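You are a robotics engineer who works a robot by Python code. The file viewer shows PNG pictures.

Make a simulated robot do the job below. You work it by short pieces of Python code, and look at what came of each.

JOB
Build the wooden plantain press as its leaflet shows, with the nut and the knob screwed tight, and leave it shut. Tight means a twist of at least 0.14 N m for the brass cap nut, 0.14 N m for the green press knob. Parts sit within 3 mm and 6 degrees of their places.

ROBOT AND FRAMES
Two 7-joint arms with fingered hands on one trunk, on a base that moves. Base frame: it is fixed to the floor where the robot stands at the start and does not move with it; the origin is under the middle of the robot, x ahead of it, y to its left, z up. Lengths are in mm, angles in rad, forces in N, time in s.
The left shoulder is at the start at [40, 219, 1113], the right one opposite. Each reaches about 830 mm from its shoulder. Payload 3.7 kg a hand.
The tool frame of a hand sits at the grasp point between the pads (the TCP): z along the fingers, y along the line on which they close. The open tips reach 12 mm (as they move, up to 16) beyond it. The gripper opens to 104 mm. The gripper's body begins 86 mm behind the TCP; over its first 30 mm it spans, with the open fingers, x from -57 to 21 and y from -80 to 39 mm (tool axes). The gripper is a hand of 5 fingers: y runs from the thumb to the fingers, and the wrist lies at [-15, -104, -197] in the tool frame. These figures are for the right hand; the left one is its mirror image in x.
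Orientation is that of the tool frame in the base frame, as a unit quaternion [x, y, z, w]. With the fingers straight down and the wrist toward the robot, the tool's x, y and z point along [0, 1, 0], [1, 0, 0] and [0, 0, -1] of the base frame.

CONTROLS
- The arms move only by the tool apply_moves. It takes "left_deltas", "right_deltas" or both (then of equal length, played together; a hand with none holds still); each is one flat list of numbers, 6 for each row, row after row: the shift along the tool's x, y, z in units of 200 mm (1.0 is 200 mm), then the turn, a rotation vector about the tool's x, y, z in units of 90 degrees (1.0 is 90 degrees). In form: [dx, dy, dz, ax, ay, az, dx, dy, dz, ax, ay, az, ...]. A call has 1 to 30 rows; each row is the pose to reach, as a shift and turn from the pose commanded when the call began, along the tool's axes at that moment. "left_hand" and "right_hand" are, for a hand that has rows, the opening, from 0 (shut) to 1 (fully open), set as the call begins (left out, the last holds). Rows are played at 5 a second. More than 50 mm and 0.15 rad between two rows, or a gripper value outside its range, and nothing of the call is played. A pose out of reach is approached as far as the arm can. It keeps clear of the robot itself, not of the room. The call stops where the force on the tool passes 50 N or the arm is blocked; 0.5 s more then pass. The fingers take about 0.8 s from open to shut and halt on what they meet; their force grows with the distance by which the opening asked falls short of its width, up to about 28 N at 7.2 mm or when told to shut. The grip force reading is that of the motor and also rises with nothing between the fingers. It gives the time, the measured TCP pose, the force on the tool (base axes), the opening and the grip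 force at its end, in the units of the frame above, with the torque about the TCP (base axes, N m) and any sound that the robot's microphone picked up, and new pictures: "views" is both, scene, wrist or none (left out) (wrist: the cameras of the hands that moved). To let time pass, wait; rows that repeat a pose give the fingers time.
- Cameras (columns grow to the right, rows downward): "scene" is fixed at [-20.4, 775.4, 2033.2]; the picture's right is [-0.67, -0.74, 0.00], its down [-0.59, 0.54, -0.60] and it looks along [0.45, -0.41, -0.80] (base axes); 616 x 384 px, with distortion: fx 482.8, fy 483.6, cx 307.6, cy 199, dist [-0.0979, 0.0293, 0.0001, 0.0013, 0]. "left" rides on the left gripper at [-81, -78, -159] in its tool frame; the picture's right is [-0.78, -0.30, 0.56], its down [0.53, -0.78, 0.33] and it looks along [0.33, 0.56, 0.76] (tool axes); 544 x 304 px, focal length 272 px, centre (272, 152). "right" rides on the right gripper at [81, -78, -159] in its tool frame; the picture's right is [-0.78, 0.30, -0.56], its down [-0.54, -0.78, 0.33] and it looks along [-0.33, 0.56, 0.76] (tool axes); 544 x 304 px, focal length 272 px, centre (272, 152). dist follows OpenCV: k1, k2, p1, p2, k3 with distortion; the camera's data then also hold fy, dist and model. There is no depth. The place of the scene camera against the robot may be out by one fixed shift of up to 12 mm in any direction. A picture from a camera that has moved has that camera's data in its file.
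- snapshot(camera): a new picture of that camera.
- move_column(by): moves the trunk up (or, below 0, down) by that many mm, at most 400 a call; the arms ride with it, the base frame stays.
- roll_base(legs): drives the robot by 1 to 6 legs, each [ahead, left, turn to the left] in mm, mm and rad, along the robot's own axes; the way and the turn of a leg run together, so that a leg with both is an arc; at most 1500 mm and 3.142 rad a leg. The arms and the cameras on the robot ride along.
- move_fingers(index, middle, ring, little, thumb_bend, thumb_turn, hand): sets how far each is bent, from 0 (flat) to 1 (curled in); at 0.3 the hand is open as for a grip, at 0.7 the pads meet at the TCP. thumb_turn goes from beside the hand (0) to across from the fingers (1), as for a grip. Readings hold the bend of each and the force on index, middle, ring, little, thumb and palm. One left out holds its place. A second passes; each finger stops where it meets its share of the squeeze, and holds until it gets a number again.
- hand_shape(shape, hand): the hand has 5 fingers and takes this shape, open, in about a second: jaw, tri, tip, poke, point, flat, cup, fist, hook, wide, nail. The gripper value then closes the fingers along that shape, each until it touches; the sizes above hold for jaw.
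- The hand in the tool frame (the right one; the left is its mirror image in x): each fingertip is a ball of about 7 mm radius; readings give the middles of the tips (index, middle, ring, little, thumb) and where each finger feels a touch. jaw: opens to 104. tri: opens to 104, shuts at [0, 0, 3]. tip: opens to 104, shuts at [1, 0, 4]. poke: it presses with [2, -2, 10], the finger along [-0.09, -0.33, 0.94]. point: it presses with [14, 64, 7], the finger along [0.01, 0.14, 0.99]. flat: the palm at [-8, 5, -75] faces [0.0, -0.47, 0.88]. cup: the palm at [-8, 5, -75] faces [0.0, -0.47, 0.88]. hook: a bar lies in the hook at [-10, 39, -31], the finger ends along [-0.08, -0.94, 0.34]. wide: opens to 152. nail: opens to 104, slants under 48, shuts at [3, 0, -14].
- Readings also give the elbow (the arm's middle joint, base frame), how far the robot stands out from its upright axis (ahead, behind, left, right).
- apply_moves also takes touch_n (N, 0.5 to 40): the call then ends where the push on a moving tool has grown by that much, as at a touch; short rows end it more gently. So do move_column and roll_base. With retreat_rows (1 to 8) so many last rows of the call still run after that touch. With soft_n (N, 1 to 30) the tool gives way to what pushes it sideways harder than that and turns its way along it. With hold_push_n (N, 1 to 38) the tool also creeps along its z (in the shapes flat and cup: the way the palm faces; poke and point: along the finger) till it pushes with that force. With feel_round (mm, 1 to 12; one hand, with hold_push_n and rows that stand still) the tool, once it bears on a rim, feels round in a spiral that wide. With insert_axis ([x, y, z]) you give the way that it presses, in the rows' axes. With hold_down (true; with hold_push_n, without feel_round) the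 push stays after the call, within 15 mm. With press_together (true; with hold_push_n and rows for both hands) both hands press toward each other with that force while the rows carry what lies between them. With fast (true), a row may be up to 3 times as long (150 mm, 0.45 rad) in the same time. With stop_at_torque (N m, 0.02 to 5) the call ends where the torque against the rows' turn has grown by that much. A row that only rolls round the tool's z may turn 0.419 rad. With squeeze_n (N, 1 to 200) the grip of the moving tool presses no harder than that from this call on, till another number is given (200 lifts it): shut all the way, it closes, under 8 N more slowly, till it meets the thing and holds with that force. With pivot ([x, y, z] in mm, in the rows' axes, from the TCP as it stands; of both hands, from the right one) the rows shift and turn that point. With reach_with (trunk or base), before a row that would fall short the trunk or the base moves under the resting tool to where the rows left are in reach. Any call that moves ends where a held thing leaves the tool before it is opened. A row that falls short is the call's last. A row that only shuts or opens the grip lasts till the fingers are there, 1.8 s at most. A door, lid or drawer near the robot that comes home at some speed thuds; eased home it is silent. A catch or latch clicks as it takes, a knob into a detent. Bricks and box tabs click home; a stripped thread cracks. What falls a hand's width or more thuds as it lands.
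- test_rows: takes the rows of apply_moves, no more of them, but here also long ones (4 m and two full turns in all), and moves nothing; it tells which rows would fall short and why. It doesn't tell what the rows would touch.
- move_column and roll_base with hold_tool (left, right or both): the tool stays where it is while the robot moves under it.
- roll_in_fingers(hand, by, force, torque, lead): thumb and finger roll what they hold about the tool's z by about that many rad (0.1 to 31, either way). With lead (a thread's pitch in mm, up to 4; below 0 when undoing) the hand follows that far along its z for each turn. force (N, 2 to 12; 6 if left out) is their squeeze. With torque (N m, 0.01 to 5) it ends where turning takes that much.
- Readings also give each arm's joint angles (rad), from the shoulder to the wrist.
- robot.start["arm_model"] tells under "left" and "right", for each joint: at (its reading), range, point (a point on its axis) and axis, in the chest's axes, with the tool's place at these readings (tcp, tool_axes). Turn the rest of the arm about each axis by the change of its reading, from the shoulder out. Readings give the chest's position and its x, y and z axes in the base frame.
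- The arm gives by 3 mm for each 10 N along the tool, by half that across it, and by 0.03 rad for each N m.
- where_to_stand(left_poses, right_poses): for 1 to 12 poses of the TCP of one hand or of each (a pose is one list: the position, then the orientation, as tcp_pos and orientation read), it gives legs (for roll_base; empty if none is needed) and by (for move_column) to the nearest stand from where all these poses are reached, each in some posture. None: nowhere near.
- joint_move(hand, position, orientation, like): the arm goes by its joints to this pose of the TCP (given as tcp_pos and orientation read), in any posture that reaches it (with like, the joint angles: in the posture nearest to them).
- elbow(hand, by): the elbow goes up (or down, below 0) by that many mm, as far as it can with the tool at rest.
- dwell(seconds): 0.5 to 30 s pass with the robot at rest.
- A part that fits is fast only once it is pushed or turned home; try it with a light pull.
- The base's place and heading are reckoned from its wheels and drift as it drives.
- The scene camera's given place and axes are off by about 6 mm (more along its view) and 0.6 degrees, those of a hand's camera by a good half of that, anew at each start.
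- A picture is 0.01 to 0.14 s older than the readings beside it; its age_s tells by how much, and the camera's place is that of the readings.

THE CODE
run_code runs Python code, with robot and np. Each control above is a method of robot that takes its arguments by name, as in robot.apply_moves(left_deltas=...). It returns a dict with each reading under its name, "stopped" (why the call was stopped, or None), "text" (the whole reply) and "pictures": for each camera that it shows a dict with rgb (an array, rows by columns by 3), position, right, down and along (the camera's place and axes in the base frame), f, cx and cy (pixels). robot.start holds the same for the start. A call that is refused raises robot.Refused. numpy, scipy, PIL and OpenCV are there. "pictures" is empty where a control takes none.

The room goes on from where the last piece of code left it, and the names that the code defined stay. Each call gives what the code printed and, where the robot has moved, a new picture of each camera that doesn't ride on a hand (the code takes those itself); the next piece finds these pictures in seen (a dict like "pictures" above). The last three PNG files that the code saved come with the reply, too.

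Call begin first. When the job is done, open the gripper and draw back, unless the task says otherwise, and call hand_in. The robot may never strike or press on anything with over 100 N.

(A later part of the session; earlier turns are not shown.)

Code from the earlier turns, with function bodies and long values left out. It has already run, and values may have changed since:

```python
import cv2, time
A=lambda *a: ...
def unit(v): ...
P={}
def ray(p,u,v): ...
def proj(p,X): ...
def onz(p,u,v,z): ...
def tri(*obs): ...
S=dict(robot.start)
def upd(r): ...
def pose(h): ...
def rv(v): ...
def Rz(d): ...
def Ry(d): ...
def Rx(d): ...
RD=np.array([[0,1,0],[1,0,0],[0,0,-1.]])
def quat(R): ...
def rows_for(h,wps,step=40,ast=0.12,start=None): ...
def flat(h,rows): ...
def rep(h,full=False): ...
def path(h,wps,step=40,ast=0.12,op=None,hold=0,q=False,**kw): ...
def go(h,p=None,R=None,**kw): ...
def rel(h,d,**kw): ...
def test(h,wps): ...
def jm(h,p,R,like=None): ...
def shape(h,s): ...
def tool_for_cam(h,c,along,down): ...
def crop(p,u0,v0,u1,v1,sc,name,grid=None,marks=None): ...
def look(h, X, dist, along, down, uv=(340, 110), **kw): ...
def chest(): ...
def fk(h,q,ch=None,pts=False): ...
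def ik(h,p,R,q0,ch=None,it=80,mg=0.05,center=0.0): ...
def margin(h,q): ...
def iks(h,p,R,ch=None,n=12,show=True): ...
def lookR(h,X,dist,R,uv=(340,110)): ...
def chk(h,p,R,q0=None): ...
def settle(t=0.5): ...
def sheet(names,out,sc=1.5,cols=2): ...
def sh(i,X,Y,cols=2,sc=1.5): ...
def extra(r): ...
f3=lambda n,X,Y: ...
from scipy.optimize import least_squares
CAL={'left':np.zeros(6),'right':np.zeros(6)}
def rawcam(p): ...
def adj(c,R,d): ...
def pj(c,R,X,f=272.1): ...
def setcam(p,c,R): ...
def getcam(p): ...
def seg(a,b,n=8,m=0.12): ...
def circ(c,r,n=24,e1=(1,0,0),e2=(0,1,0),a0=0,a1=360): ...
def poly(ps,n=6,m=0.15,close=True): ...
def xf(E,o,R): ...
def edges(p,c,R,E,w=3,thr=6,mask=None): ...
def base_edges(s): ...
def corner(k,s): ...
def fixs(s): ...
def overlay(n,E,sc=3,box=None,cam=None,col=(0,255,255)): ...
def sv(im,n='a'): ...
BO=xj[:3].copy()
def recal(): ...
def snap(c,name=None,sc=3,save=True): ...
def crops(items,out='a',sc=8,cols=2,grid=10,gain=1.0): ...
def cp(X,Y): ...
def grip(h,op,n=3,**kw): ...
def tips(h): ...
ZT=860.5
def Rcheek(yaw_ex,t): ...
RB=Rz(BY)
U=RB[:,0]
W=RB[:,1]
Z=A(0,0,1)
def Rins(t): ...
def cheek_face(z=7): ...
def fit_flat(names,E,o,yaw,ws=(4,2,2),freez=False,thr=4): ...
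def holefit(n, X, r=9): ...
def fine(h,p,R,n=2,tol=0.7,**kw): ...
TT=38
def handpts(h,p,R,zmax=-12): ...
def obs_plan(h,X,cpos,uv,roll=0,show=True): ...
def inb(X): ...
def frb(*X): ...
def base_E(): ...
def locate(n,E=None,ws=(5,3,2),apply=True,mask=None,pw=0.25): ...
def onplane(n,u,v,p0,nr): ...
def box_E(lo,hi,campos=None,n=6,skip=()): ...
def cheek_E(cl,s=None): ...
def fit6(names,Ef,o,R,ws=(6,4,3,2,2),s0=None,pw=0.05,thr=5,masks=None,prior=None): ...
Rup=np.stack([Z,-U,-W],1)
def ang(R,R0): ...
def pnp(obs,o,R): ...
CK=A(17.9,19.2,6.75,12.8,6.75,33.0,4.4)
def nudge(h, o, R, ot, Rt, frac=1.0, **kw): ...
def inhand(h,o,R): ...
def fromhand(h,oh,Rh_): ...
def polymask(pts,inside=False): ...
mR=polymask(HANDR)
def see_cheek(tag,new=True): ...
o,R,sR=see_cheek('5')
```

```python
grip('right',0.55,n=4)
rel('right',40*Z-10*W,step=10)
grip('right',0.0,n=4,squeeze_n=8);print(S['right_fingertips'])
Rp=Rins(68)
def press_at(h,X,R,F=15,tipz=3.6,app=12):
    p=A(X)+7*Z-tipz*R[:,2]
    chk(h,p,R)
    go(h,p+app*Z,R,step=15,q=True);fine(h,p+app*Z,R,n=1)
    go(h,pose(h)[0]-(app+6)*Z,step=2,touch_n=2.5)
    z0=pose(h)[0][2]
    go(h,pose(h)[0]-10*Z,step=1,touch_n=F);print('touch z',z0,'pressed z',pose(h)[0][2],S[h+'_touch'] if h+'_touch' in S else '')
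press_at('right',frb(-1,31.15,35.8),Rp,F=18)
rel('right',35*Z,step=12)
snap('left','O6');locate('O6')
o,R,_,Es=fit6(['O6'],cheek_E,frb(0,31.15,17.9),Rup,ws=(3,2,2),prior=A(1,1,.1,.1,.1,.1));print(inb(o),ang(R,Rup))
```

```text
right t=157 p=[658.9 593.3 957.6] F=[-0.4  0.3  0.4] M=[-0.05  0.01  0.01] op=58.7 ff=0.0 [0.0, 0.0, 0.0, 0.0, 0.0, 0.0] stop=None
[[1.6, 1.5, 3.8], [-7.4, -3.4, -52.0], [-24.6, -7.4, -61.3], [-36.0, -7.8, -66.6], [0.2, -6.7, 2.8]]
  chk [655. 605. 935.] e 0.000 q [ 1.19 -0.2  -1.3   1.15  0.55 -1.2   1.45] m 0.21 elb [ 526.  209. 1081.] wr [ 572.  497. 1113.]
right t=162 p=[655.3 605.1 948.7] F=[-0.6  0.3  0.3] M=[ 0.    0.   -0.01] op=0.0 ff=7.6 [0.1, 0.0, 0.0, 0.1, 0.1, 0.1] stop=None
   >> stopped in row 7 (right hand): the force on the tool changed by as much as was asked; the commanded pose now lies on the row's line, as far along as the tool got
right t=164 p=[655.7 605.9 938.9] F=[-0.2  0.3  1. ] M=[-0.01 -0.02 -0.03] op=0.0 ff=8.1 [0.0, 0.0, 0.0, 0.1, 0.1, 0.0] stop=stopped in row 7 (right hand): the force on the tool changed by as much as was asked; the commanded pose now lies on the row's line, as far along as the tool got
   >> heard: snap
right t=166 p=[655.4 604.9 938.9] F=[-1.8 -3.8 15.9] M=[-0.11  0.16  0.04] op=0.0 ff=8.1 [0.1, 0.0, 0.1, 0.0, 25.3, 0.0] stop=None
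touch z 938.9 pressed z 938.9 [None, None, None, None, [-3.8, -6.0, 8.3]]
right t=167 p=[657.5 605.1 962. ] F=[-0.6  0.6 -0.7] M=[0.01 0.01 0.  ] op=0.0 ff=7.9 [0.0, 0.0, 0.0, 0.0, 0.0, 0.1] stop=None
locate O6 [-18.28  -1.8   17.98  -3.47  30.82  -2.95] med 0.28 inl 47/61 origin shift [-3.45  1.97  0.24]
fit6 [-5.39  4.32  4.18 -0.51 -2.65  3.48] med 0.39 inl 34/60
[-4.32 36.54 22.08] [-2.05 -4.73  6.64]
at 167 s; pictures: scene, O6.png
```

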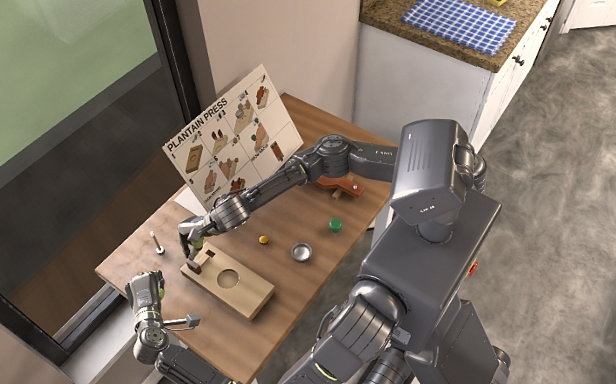

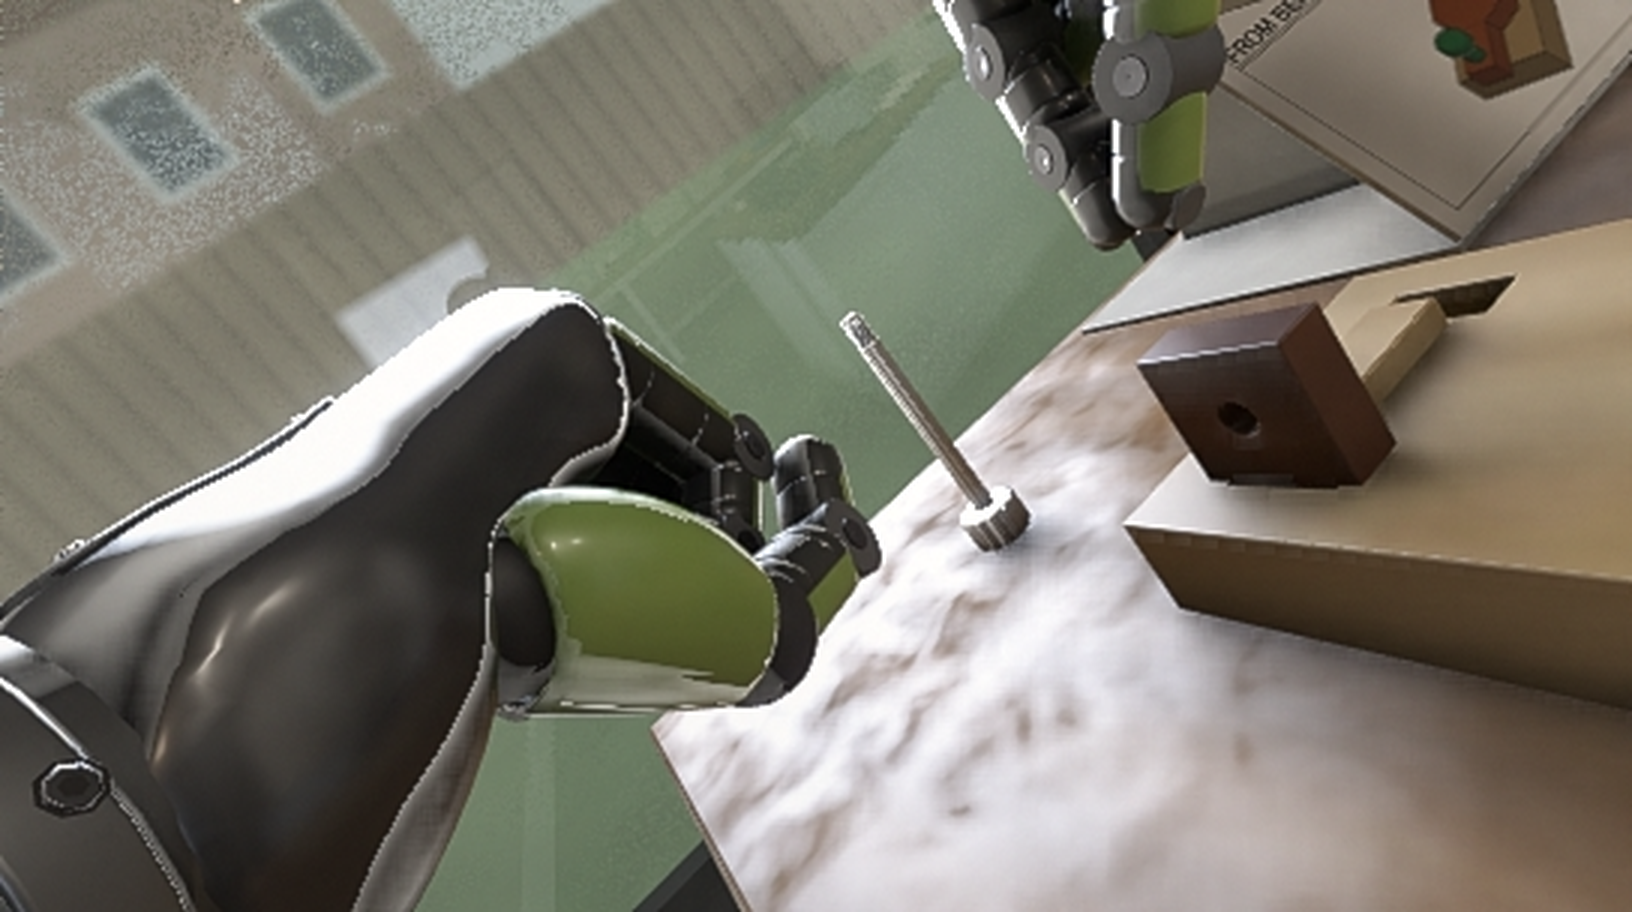

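```python
BOXES={'block':((-7.3,-19.8,0),(7.3,19.8,8.6)),'cl':((-19.2,24.4,0),(19.2,37.9,35.8))}
def visible(Eb,cl,boxes=None,eps=0.6,grow=1.0):
    ok=np.ones(len(Eb),bool);X=Eb[:,:3];d=cl-X;L=np.linalg.norm(d,axis=1);d=d/L[:,None]
    for lo,hi in (BOXES.values() if boxes is None else boxes):
        lo=A(lo);hi=A(hi)
        on=((X>lo-eps)&(X<hi+eps)).all(1)
        g=np.where(on,-eps,grow)[:,None]
        t1=(lo-g-X)/(d+1e-12);t2=(hi+g-X)/(d+1e-12)
        tn=np.minimum(t1,t2).max(1);tf=np.maximum(t1,t2).min(1)
        ok&=~((tf>np.maximum(tn,0))&(tn<L))
    return ok
def press_E(cl):
    E=[base_E()]
    E[0]=E[0][~np.any([((E[0][:,:3]>A(lo)-1.2)&(E[0][:,:3]<A(hi)+1.2)).all(1) for lo,hi in BOXES.values()],0)]
    for k in ('cl','cr'):
        if k in BOXES: E.append(box_E(*BOXES[k],cl,7))
    E=np.vstack(E);return E[visible(E,cl)]
def loc(n,**kw):
    p=P[n];cl=inb(adj(*rawcam(p),CAL[p['hand']])[0]);return locate(n,press_E(cl),**kw)
setcam(P['O6'],*getcam('O1'))
o,R,_,Es=fit6(['O6'],lambda cl:np.vstack([box_E((-17.9,-19.2,-6.75),(17.9,19.2,6.75),cl,8),circ((0,0,-6.75),4.4,16)]),frb(0,31.15,17.9),Rup,ws=(4,3,2,2),prior=A(1,1,.1,.1,.1,.1));print(inb(o),ang(R,Rup))
loc('O6')
crops([('O6',425,140,56,56,xf(press_E(inb(getcam('O6')[0])),BO,RB)),('O5',425,140,56,56)],sc=7,gain=1.4)
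```

```text
fit6 [ 0.27 -0.32  0.78 -0.17 -0.12 -0.36] med 0.20 inl 72/91
[ 0.19 30.78 18.68] [-0.37 -0.16 -0.69]
locate O6 [ 2.13 -0.02  2.17 -0.24 -1.23 -2.74] med 0.18 inl 68/98 origin shift [-2.12  2.25  0.51]
at 167 s; pictures: a.png
```

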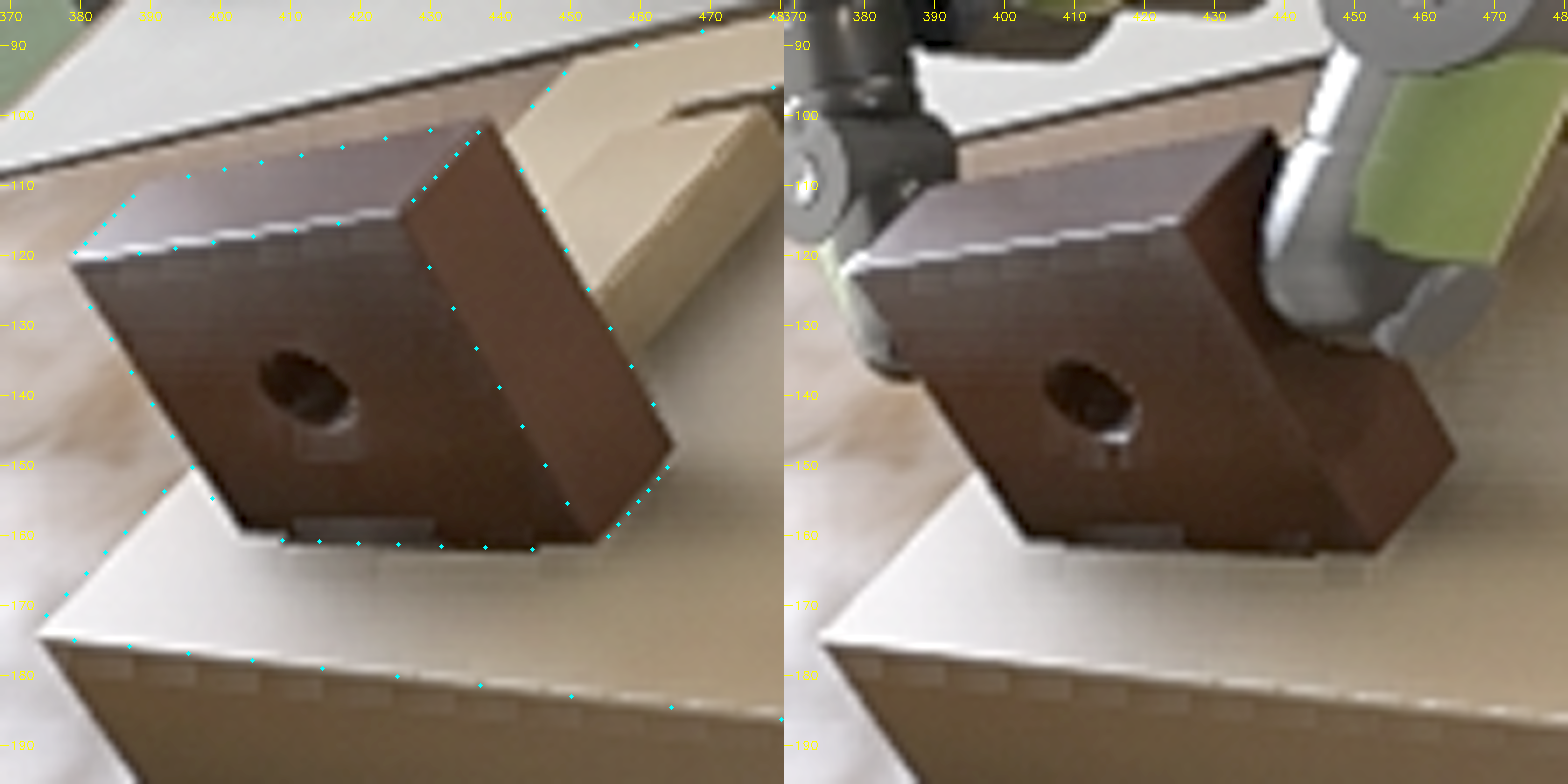

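```python
BOXES['cl']=((-19.2,24.3,0.7),(19.2,37.8,36.5))
snap('right','Q6',save=False);loc('Q6',mask=mR,ws=(8,5,3,2));print(inb(tips('right')[[0,4]]))
sv(overlay('Q6',xf(press_E(inb(getcam('Q6')[0])),BO,RB)),'Q6')
c2=A(580.7,-97.7,867.5)
R2=Rcheek(-3.7,0)
q=chk('right',[640,100,1030],Rz(10)@RD)
q=chk('right',[620,-60,950],Rz(-45)@RD,q)
q=chk('right',c2+40*Z,R2,q);q=chk('right',c2+5*Z,R2,q)
```

```text
locate Q6 [ 11.42  -8.22   0.67  -7.43 -11.18   3.38] med 0.20 inl 39/53 origin shift [-1.03  0.2  -2.42]
[[ 4.64 32.05 69.72]
 [-5.06 30.48 70.17]]
  chk [ 640.  100. 1030.] e 0.000 q [ 1.37  1.28 -1.2   2.33  1.08 -1.42  1.07] m 0.19 elb [ 430. -201. 1177.] wr [ 540.   67. 1227.]
  chk [620. -60. 950.] e 0.000 q [ 0.89  1.51 -1.05  2.31  0.8  -1.63  1.8 ] m 0.21 elb [ 363. -232. 1177.] wr [ 536.    3. 1147.]
  chk [581. -98. 908.] e 0.000 q [ 1.03  1.39 -1.3   2.14  1.01 -1.96  2.57] m 0.05 elb [ 393. -219. 1158.] wr [ 573.    8. 1105.]
  chk [581. -98. 872.] e 0.000 q [ 0.8   1.35 -1.15  2.1   0.92 -1.92  2.57] m 0.09 elb [ 394. -215. 1137.] wr [ 573.    8. 1070.]
at 167 s; pictures: Q6.png
```

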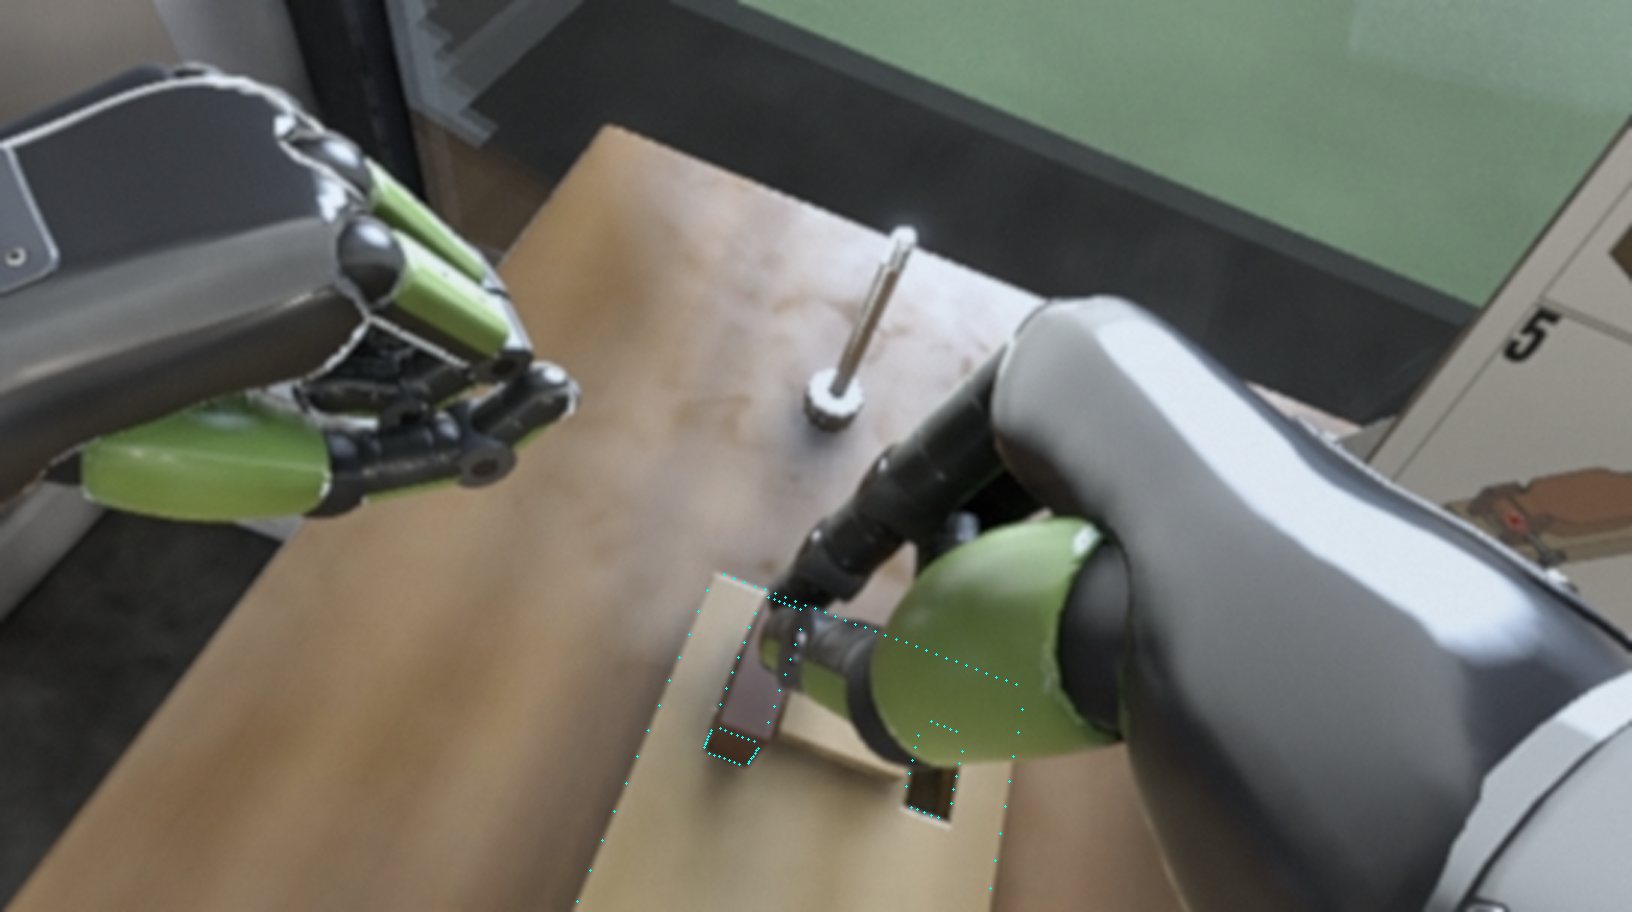

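```python
def robust(fd,fp,x,c,its=4):
    wts=None
    for k in range(its):
        r=fd(x);wts=1/np.sqrt(1+(r/(c*(3 if k==0 else 1)))**2)
        x=least_squares(lambda y:np.r_[fd(y)*wts,fp(y)],x,max_nfev=8).x
    return x,fd(x)
def locate(n,E=None,ws=(5,3,2),apply=True,mask=None,pw=0.35):
    p=P[n];cam=adj(*rawcam(p),CAL[p['hand']]);E=xf(base_E() if E is None else E,BO,RB);d=np.zeros(6)
    E=E[(E[:,:3]-cam[0])@cam[1][:,2]>30]
    for w in ws:
        q,nn,ok=edges(p,*adj(*cam,d),E,w,mask=mask)
        d,r=robust(lambda d:((pj(*adj(*cam,d),E[:,:3])-q)*nn).sum(1)[ok],lambda d:d*pw,d,0.2*w)
    c2=adj(*cam,d)
    Xr=cam[0]+cam[1]@c2[1].T@(BO-c2[0])
    print('locate',n,d,'med %.2f inl %d/%d'%(np.median(np.abs(r)),(np.abs(r)<0.5).sum(),ok.sum()),'origin shift',(Xr-BO)@RB)
    if apply: setcam(p,*c2)
    return (Xr-BO)@RB
loc('Q6',mask=mR,ws=(8,5,3,2));loc('O6')
R2=Rz(-3.7)@RD;g2=c2-7.5*Rz(-3.7)[:,0]
path('right',[([640,480,1030],Rz(30)@Rx(15)@RD),([660,100,1030],Rz(10)@RD),(g2+Z*110,R2),(g2+Z*40,R2)],op=0.68)
settle();snap('right','C15',save=False)
X=onz(*holefit('C15',c2+7*Z),ZT+13.5);x2=fit_flat(['C15'],cheek_face(),X-7*Z,-3.7)
sv(overlay('C15',xf(cheek_face(),x2[:3],Rz(x2[3]))),'C15')
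```

```text
locate Q6 [ 1.39 -0.98 -0.63  0.51  0.04  1.22] med 0.36 inl 29/50 origin shift [-1.12  0.49 -1.35]
locate O6 [ 0.63 -1.25  0.71 -0.96 -0.82 -0.92] med 0.15 inl 92/100 origin shift [-1.03  1.   -0.52]
right t=172 p=[569.6 -99.4 910.8] F=[-0.3 -0.4  0.2] M=[ 0.    0.02 -0.02] op=71.3 ff=0.0 [0.1, 0.1, 0.1, 0.0, 0.0, 0.0] stop=None
fit ['C15'] [579.8  -97.38 867.    -3.05] med 0.30 n 55
at 173 s; pictures: scene, C15.png
```

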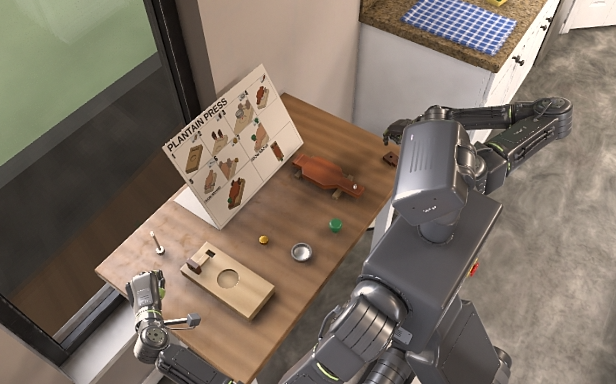

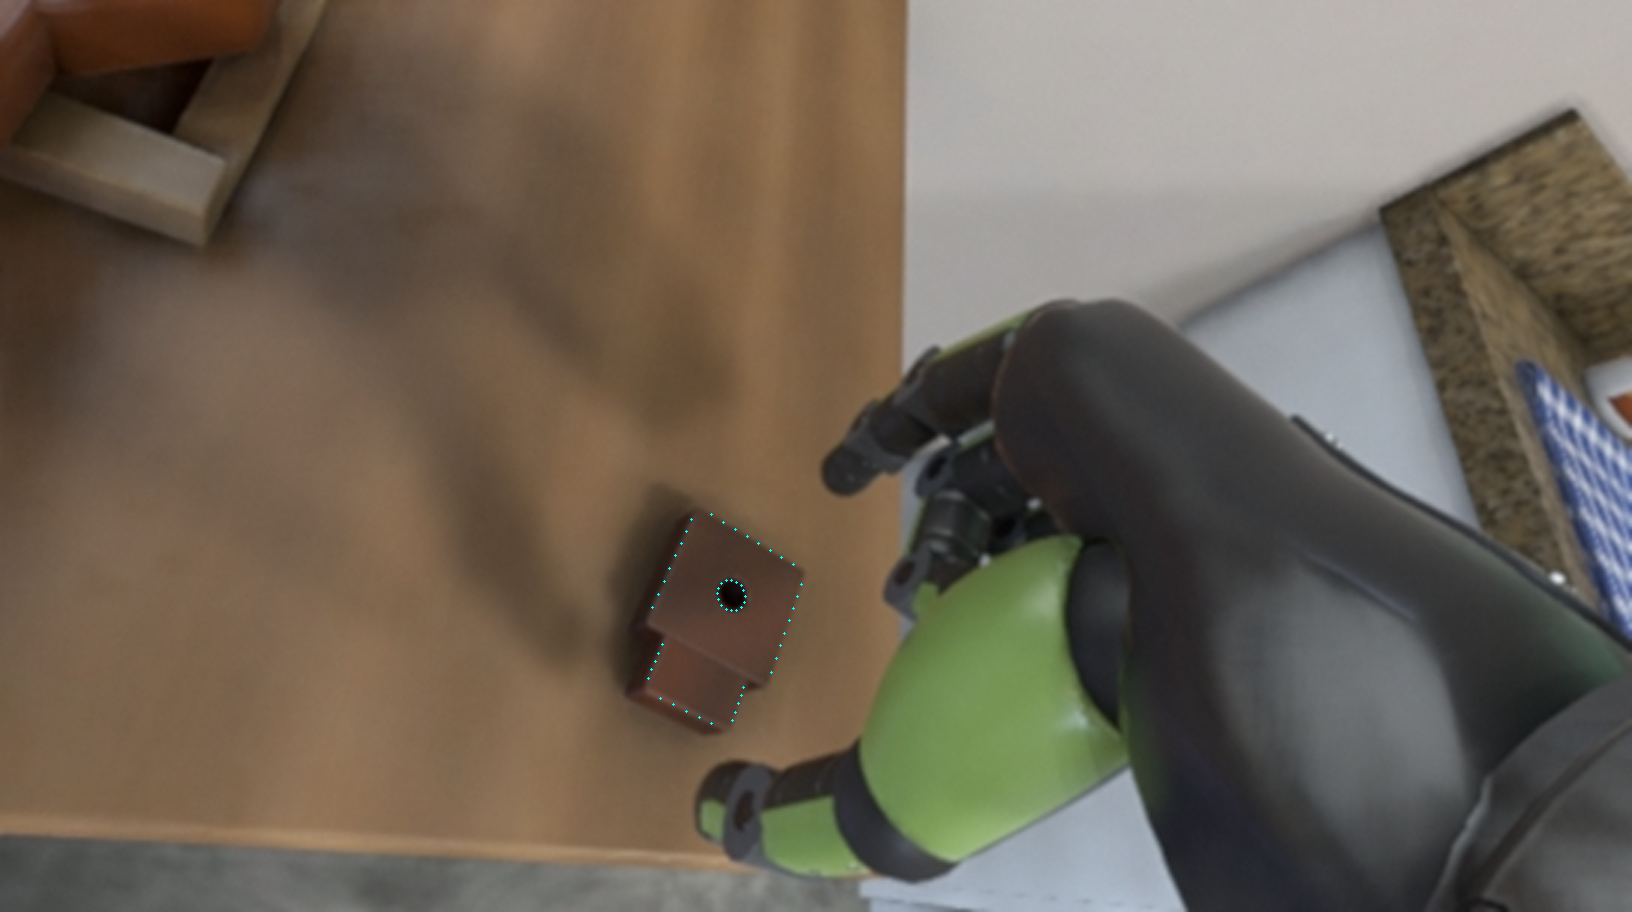

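```python
R2=Rz(x2[3])@RD;g2=x2[:3]-6.5*Rz(x2[3])[:,0];g2[2]=872.5
fine('right',g2+20*Z,R2,n=1)
go('right',g2,R2,step=5,touch_n=4)
grip('right',0.0,n=6,squeeze_n=9);rep('right');print(S['right_touch'])
rel('right',[0,0,18],step=8)
snap('right','C16',save=False)
if S['right_opening']>40 and S['right_finger_force']>3:
    R=Rz(100)@RD
    go('right',A(722,-62,892),R,step=20,ast=0.1)
    go('right',A(722,-62,866),R,step=3,touch_n=2.5)
    grip('right',0.68,n=4)
    rel('right',[0,0,40],step=12)
    settle();snap('right','C17',save=False)
    sheet(['C16','C17'],'a')
```

```text
right t=174 p=[574.1 -96.3 891.5] F=[0.6 0.5 0.6] M=[ 0.04  0.01 -0.02] op=71.3 ff=0.1 [0.0, 0.0, 0.0, 0.0, 0.0, 0.0] stop=None
right t=175 p=[574.7 -96.  870.9] F=[ 0.7 -1.   1.9] M=[ 0.   -0.06  0.05] op=71.1 ff=0.0 [1.4, 0.0, 0.0, 0.0, 0.0, 0.0] stop=None
right t=177 p=[574.5 -96.  871.3] F=[ 0.4 -0.6  3.1] M=[-0.02 -0.09 -0.02] op=45.8 ff=9.0 [9.8, 0.0, 0.1, 0.2, 7.0, 0.1] stop=None
[[1.0, 24.3, 5.9], None, None, None, [-0.4, -27.2, 3.1]]
right t=178 p=[574.9 -94.3 890.2] F=[ 0.6 -0.4 -0.7] M=[-0.03  0.04 -0.02] op=44.9 ff=9.4 [8.6, 0.0, 0.0, 0.0, 8.5, 0.1] stop=None
right t=182 p=[723.9 -63.3 890. ] F=[ 0.8  0.1 -0.4] M=[-0.06  0.01  0.04] op=44.0 ff=8.8 [8.5, 0.0, 0.0, 0.1, 8.4, 0.1] stop=None
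   >> stopped in row 9 (right hand): the force on the tool changed by as much as was asked; the commanded pose now lies on the row's line, as far along as the tool got
right t=185 p=[720.9 -61.7 871.7] F=[0.7 0.1 1.7] M=[0.04 0.   0.01] op=44.0 ff=9.1 [9.2, 0.0, 0.0, 0.0, 8.4, 0.1] stop=stopped in row 9 (right hand): the force on the tool changed by as much as was asked; the commanded pose now lies on the row's line, as far along as the tool got
right t=188 p=[721.5 -62.1 912.3] F=[ 0.7 -0.3 -0.2] M=[ 0.03  0.   -0.01] op=71.4 ff=0.1 [0.0, 0.0, 0.0, 0.0, 0.0, 0.0] stop=None
at 188 s; pictures: scene, a.png
```

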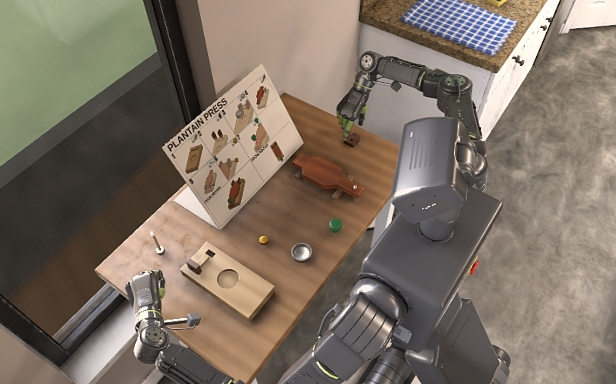

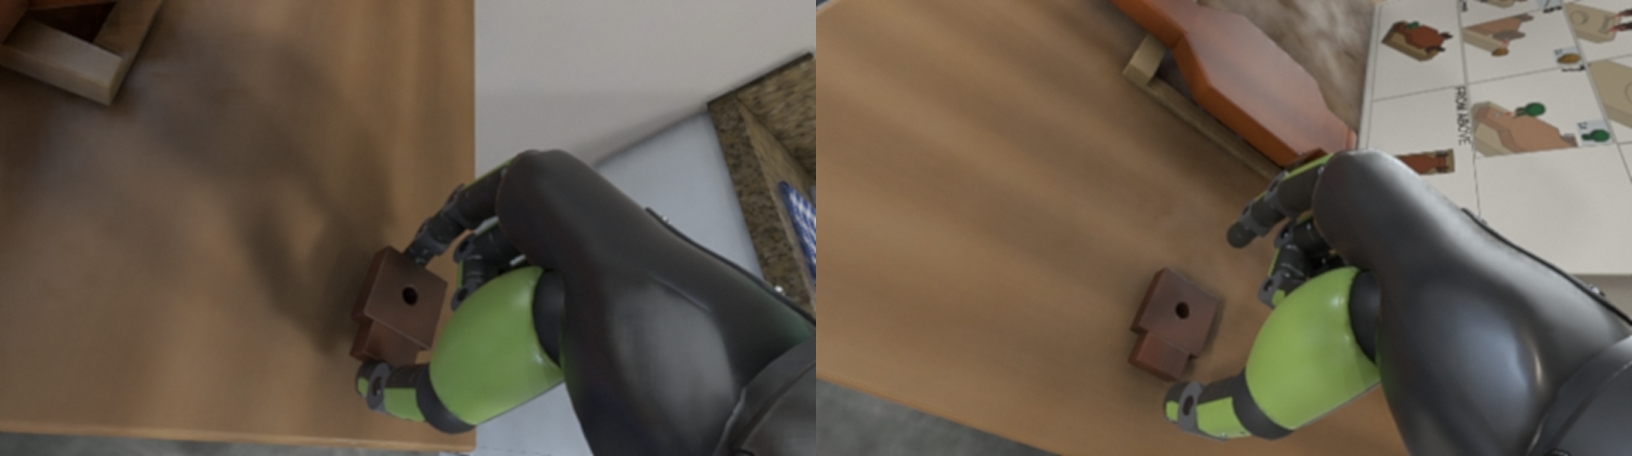

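```python
X=onz(*holefit('C17',A(720,-57,874)),ZT+13.5);x2=fit_flat(['C17'],cheek_face(),X-7*Z,100)
Rg=Rcheek(x2[3],TT);ex=Rz(x2[3])[:,0]
gp=x2[:3]+7*ex+1.3*Z-3.6*Rg[:,2]
chk('right',gp,Rg)
path('right',[(gp+45*Z,Rcheek(x2[3],0)),(gp+30*Z,Rg)],op=0.56);settle();snap('right','C18',save=False)
Xh,e=tri(holefit('C17',x2[:3]+7*Z),holefit('C18',x2[:3]+7*Z,6));print(Xh,e)
fine('right',gp+12*Z,Rg,n=1)
go('right',gp,Rg,step=4,touch_n=3)
snap('right','C19',save=False)
E=xf(np.vstack([cheek_face(),cheek_face(-7)[8:16]]),x2[:3],Rz(x2[3]))
crops([('C18',240,205,60,60,E),('C19',262,205,60,60,E)],gain=1.6,sc=6)
```

```text
fit ['C17'] [721.32 -57.   867.    99.44] med 0.19 n 53
  chk [720. -48. 871.] e 0.000 q [ 0.85  1.17 -1.24  1.97  0.28 -1.41  0.79] m 0.54 elb [ 432. -189. 1103.] wr [ 599.   43. 1036.]
right t=193 p=[719.7 -47.6 901. ] F=[ 0.5 -0.3  0.1] M=[ 0.03  0.01 -0.03] op=57.7 ff=0.1 [0.1, 0.0, 0.0, 0.1, 0.0, 0.0] stop=None
[719.88 -57.9  875.04] [0.87 0.87]
right t=194 p=[719.5 -49.7 883.7] F=[ 0.6  0.2 -0.5] M=[ 0.02 -0.01 -0.01] op=57.7 ff=0.0 [0.0, 0.1, 0.0, 0.1, 0.0, 0.0] stop=None
right t=195 p=[718.3 -46.4 872. ] F=[-0.2 -1.5  0.5] M=[0.01 0.01 0.03] op=57.7 ff=0.1 [0.2, 0.0, 0.1, 0.0, 0.4, 0.0] stop=None
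at 195 s; pictures: scene, a.png
```

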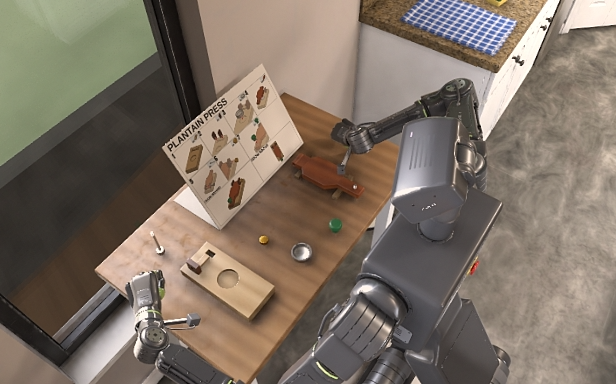

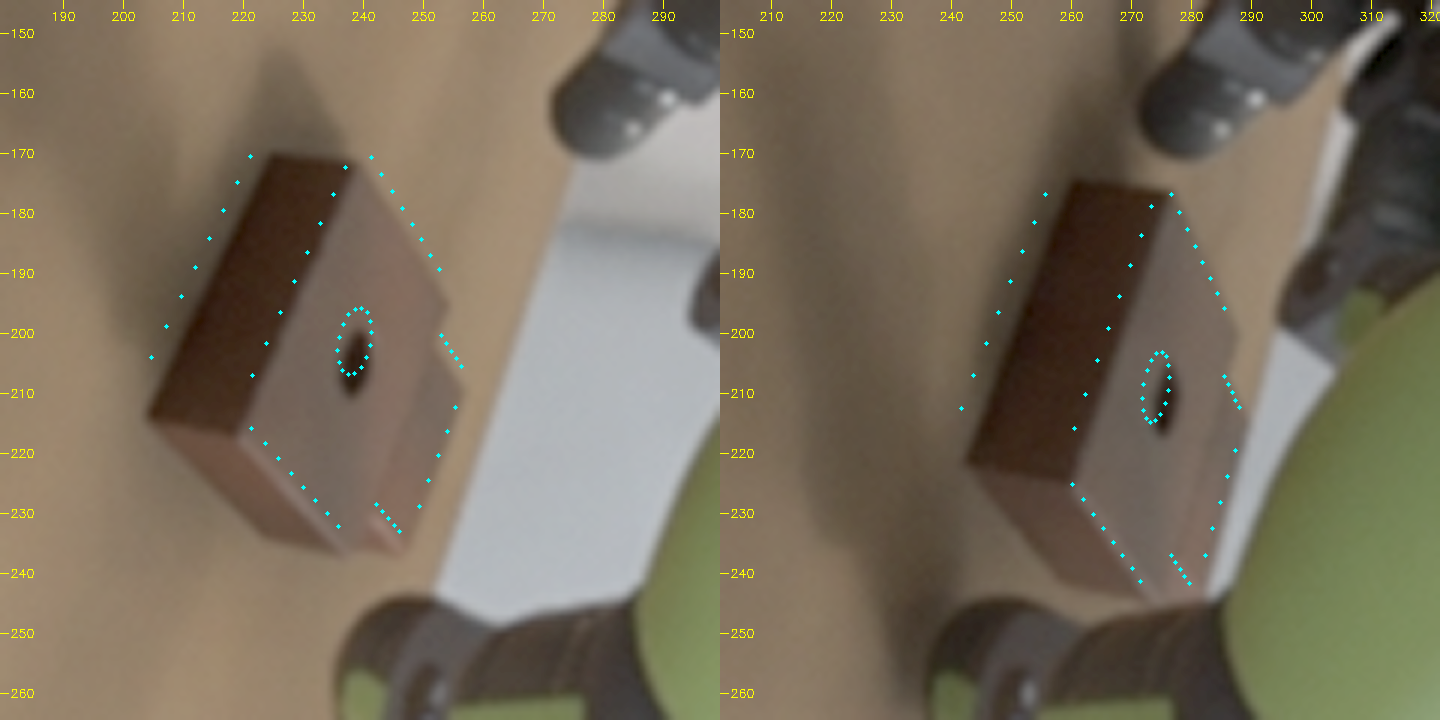

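```python
grip('right',0.0,n=6,squeeze_n=14);rep('right');print(S['right_fingertips'],S['right_touch'])
rel('right',[0,0,35],step=8);settle(1.5)
snap('right','C20',save=False);print(S['right_fingertips'],S['right_touch'])
crops([('C13',262,205,60,60),('C20',262,205,60,60)],gain=1.6,sc=6)
SL={g:frb(0,g*31.15,0) for g in (1,-1)}
OBS2=obs_plan('left',SL[-1]+15*Z,frb(-150,70,125),(425,150),30)
```

```text
right t=197 p=[719.3 -46.3 871.5] F=[ 0.3 -0.8  0.3] M=[0.   0.   0.02] op=33.7 ff=6.6 [6.2, 0.0, 0.1, 0.0, 6.2, 0.1] stop=None
[[-0.1, 21.6, 3.7], [-7.6, -2.9, -50.5], [-24.1, -6.8, -59.0], [-35.5, -7.0, -64.9], [0.3, -25.7, 2.9]] [[0.6, 17.5, 4.0], None, None, None, [-0.7, -20.0, 3.0]]
right t=198 p=[718.7 -46.8 906.4] F=[-0.1 -0.2 -0.5] M=[0.   0.01 0.01] op=34.5 ff=6.1 [5.6, 0.0, 0.0, 0.1, 5.7, 0.0] stop=None
[[-0.1, 21.6, 3.7], [-8.3, -1.9, -58.8], [-25.7, -4.8, -64.9], [-36.8, -5.9, -70.5], [0.3, -25.7, 2.9]] [[0.0, 18.9, 3.6], None, None, None, [0.1, -19.3, 2.9]]
  chk [677. 650. 941.] e 0.000 q [ 0.22  0.73 -0.14  1.77  1.21 -0.57 -0.44] m 0.74 elb [197. 715. 967.] wr [ 483.  718. 1030.]
     zmin 928 bolt 97 target 100
at 200 s; pictures: scene, a.png
```

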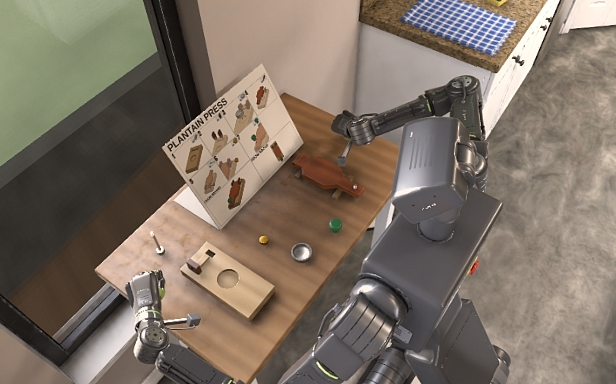

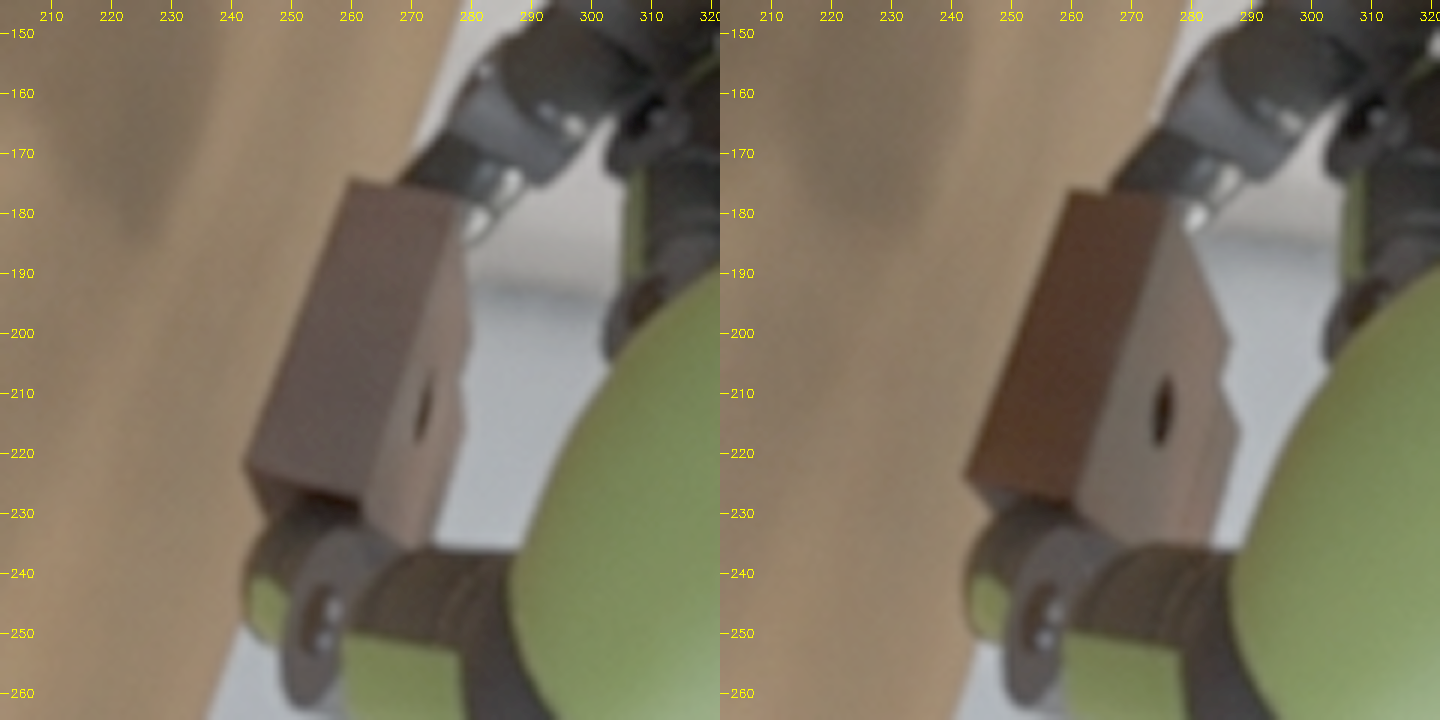

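```python
go('left',*OBS2,step=15)
Ri=Rins(38.5)
wps=[([715,-30,990],None),([700,80,1010],Rz(15)@RD),([660,350,1010],Ri),(SL[-1]+80*Z,Ri),(SL[-1]+62*Z,Ri)]
path('right',wps,step=25,ast=0.08);rep('right',True);settle()
IH=(A(-4.5,-1.5,9.0),Ri.T@Rup)
def see_cheek(tag,new=True,ws=(5,3,2,2)):
    if new: snap('left','O'+tag,save=False);snap('right','Q'+tag,save=False)
    o,R=fromhand('right',*IH)
    def hullmask(n):
        cam=adj(*rawcam(P[n]),CAL[P[n]['hand']])
        return polymask(cv2.convexHull(pj(*cam,xf(cheek_E(None if False else A(100,100,100),CK+2),o,R)[:,:3]).astype(np.float32))[:,0])
    sL=loc('O'+tag,mask=hullmask('O'+tag));m2=hullmask('Q'+tag)
    sR=loc('Q'+tag,mask=lambda uv:mR(uv)&m2(uv),ws=(6,4,3,2))
    o=o-RB@sR
    o,R,_,Es=fit6(['O'+tag,'Q'+tag],cheek_E,o,R,ws=ws,prior=A(.1,.1,.1,.1,.1,.1),masks={'Q'+tag:mR},thr=4)
    print('cheek',inb(o),'tip',inb(o-33*R[:,0]),'ang',ang(R,Rup),'inhand',inhand('right',o+RB@sR,R)[0])
    u,v=pj(*getcam('O'+tag),o-15*Z)[0]
    Eb=lambda n:xf(press_E(inb(getcam(n)[0])),BO,RB)
    crops([('O'+tag,u,v,56,56,np.vstack([Es[0],Eb('O'+tag)])),('Q'+tag,262,215,56,56,np.vstack([Eb('Q'+tag),Es[1]]))],sc=7,gain=1.4)
    return o,R,sR
o,R,sR=see_cheek('7',ws=(7,5,3,2,2))
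```

```text
left t=202 p=[677.6 651.  941.8] F=[-0.4  0.3  0. ] M=[ 0.01 -0.03 -0.02] op=0.0 ff=0.0 [0.1, 0.0, 0.0, 0.1, 0.1, 0.0] stop=None
right t=210 p=[668.2 546.9 951.5] F=[-0.3 -0.3 -0.2] M=[-0.03  0.    0.03] op=33.4 ff=6.4 [5.0, 0.1, 0.0, 0.0, 5.2, 0.1] stop=None
right t=210 p=[668.2 546.9 951.5] F=[-0.3 -0.3 -0.2] M=[-0.03  0.    0.03] op=33.4 ff=6.4 [5.0, 0.1, 0.0, 0.0, 5.2, 0.1] stop=None
  R cols [[-0.135, 0.609, 0.781], [0.975, 0.222, -0.004], [-0.176, 0.761, -0.624]] 
  q [1.127, 0.239, -1.398, 1.539, 0.534, -0.702, 1.836] elb [551.2, 72.9, 1062.4] 
  tips [[-0.1, 21.6, 3.7], [-8.3, -1.9, -58.8], [-25.7, -4.8, -64.9], [-36.8, -5.9, -70.5], [0.3, -25.7, 2.9]]
locate O7 [ 2.22 -1.88 -0.05  1.68 -1.3  -0.47] med 0.23 inl 83/104 origin shift [-0.37  3.18 -1.23]
locate Q7 [ 0.4  -2.01  0.05  0.47  1.1  -0.21] med 0.41 inl 42/68 origin shift [-2.39  0.99 -0.97]
fit6 [-1.86  1.17 -3.26  0.45 -0.58 -0.16] med 0.27 inl 112/152
cheek [ -2.59 -26.94  50.83] tip [ -1.97 -26.72  17.84] ang [ 0.39 -1.09 -0.04] inhand [-6.08 -3.04 12.26]
at 211 s; pictures: scene, a.png
```

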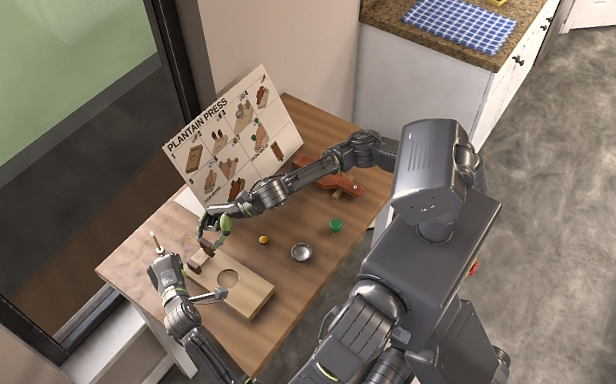

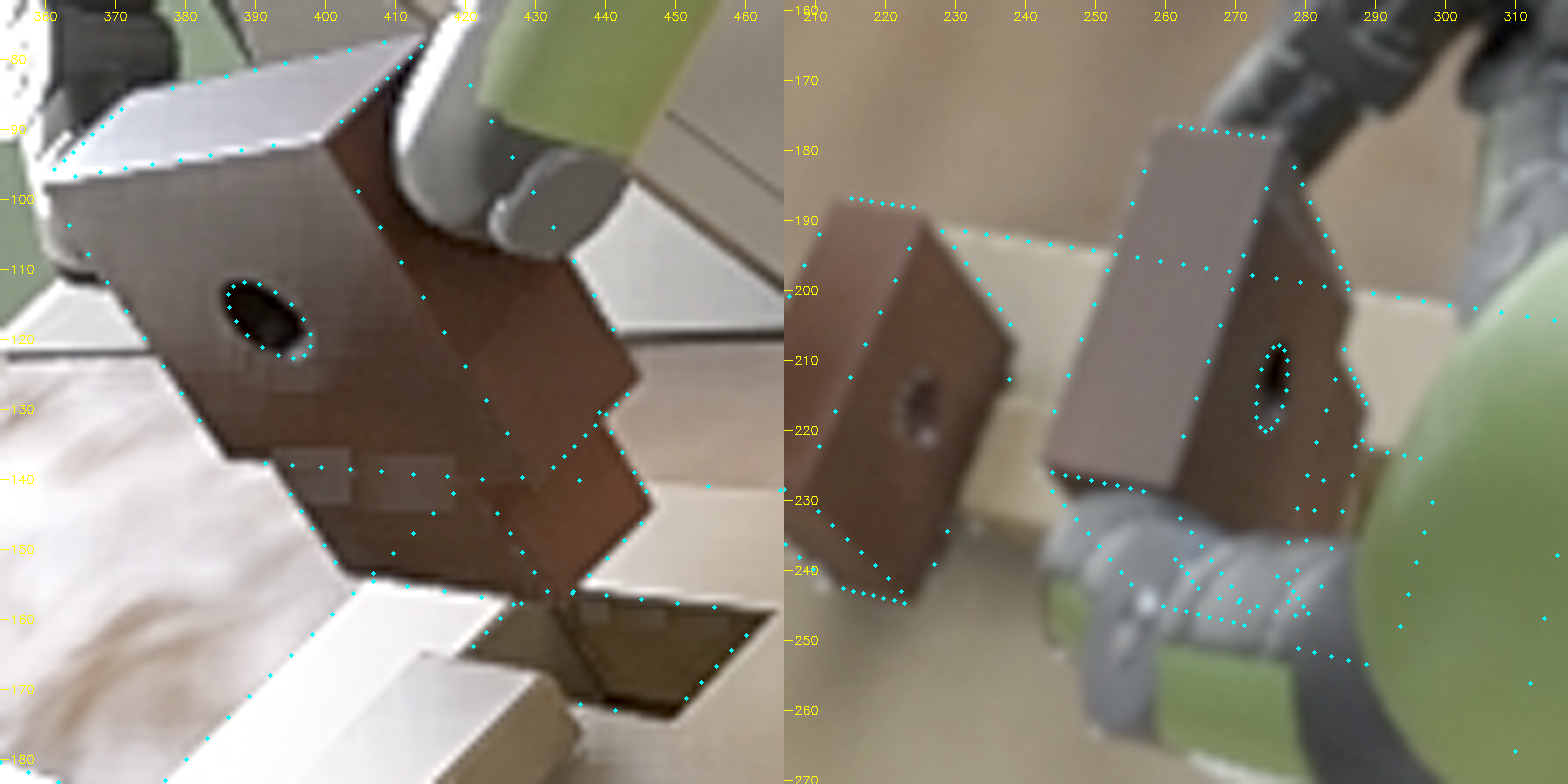

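```python
IH=inhand('right',o+RB@sR,R)
nudge('right',o+RB@sR,R,frb(0,-31.15,33+12)+RB@sR,Rup,step=3,q=True)
rel('right',-9*Z,step=3);settle()
o,R,sR=see_cheek('8')
```

```text
right t=213 p=[672.2 543.1 937. ] F=[-0.1  0.1  0.9] M=[-0.03 -0.01  0.  ] op=33.4 ff=6.3 [5.1, 0.1, 0.1, 0.0, 5.1, 0.0] stop=None
locate O8 [ 1.88 -1.73 -0.04  1.8  -0.96 -0.88] med 0.24 inl 77/93 origin shift [-0.32  3.13 -1.34]
locate Q8 [ 0.18 -1.91  0.22 -0.29  1.02  0.37] med 0.26 inl 50/75 origin shift [-1.75  0.61 -0.62]
fit6 [ 0.62 -0.59 -0.63 -0.07  0.24  0.1 ] med 0.28 inl 105/150
cheek [  1.22 -30.44  35.28] tip [  0.9  -30.43   2.28] ang [0.01 0.55 0.24] inhand [-7.01 -2.55 12.1 ]
at 213 s; pictures: scene, a.png
```

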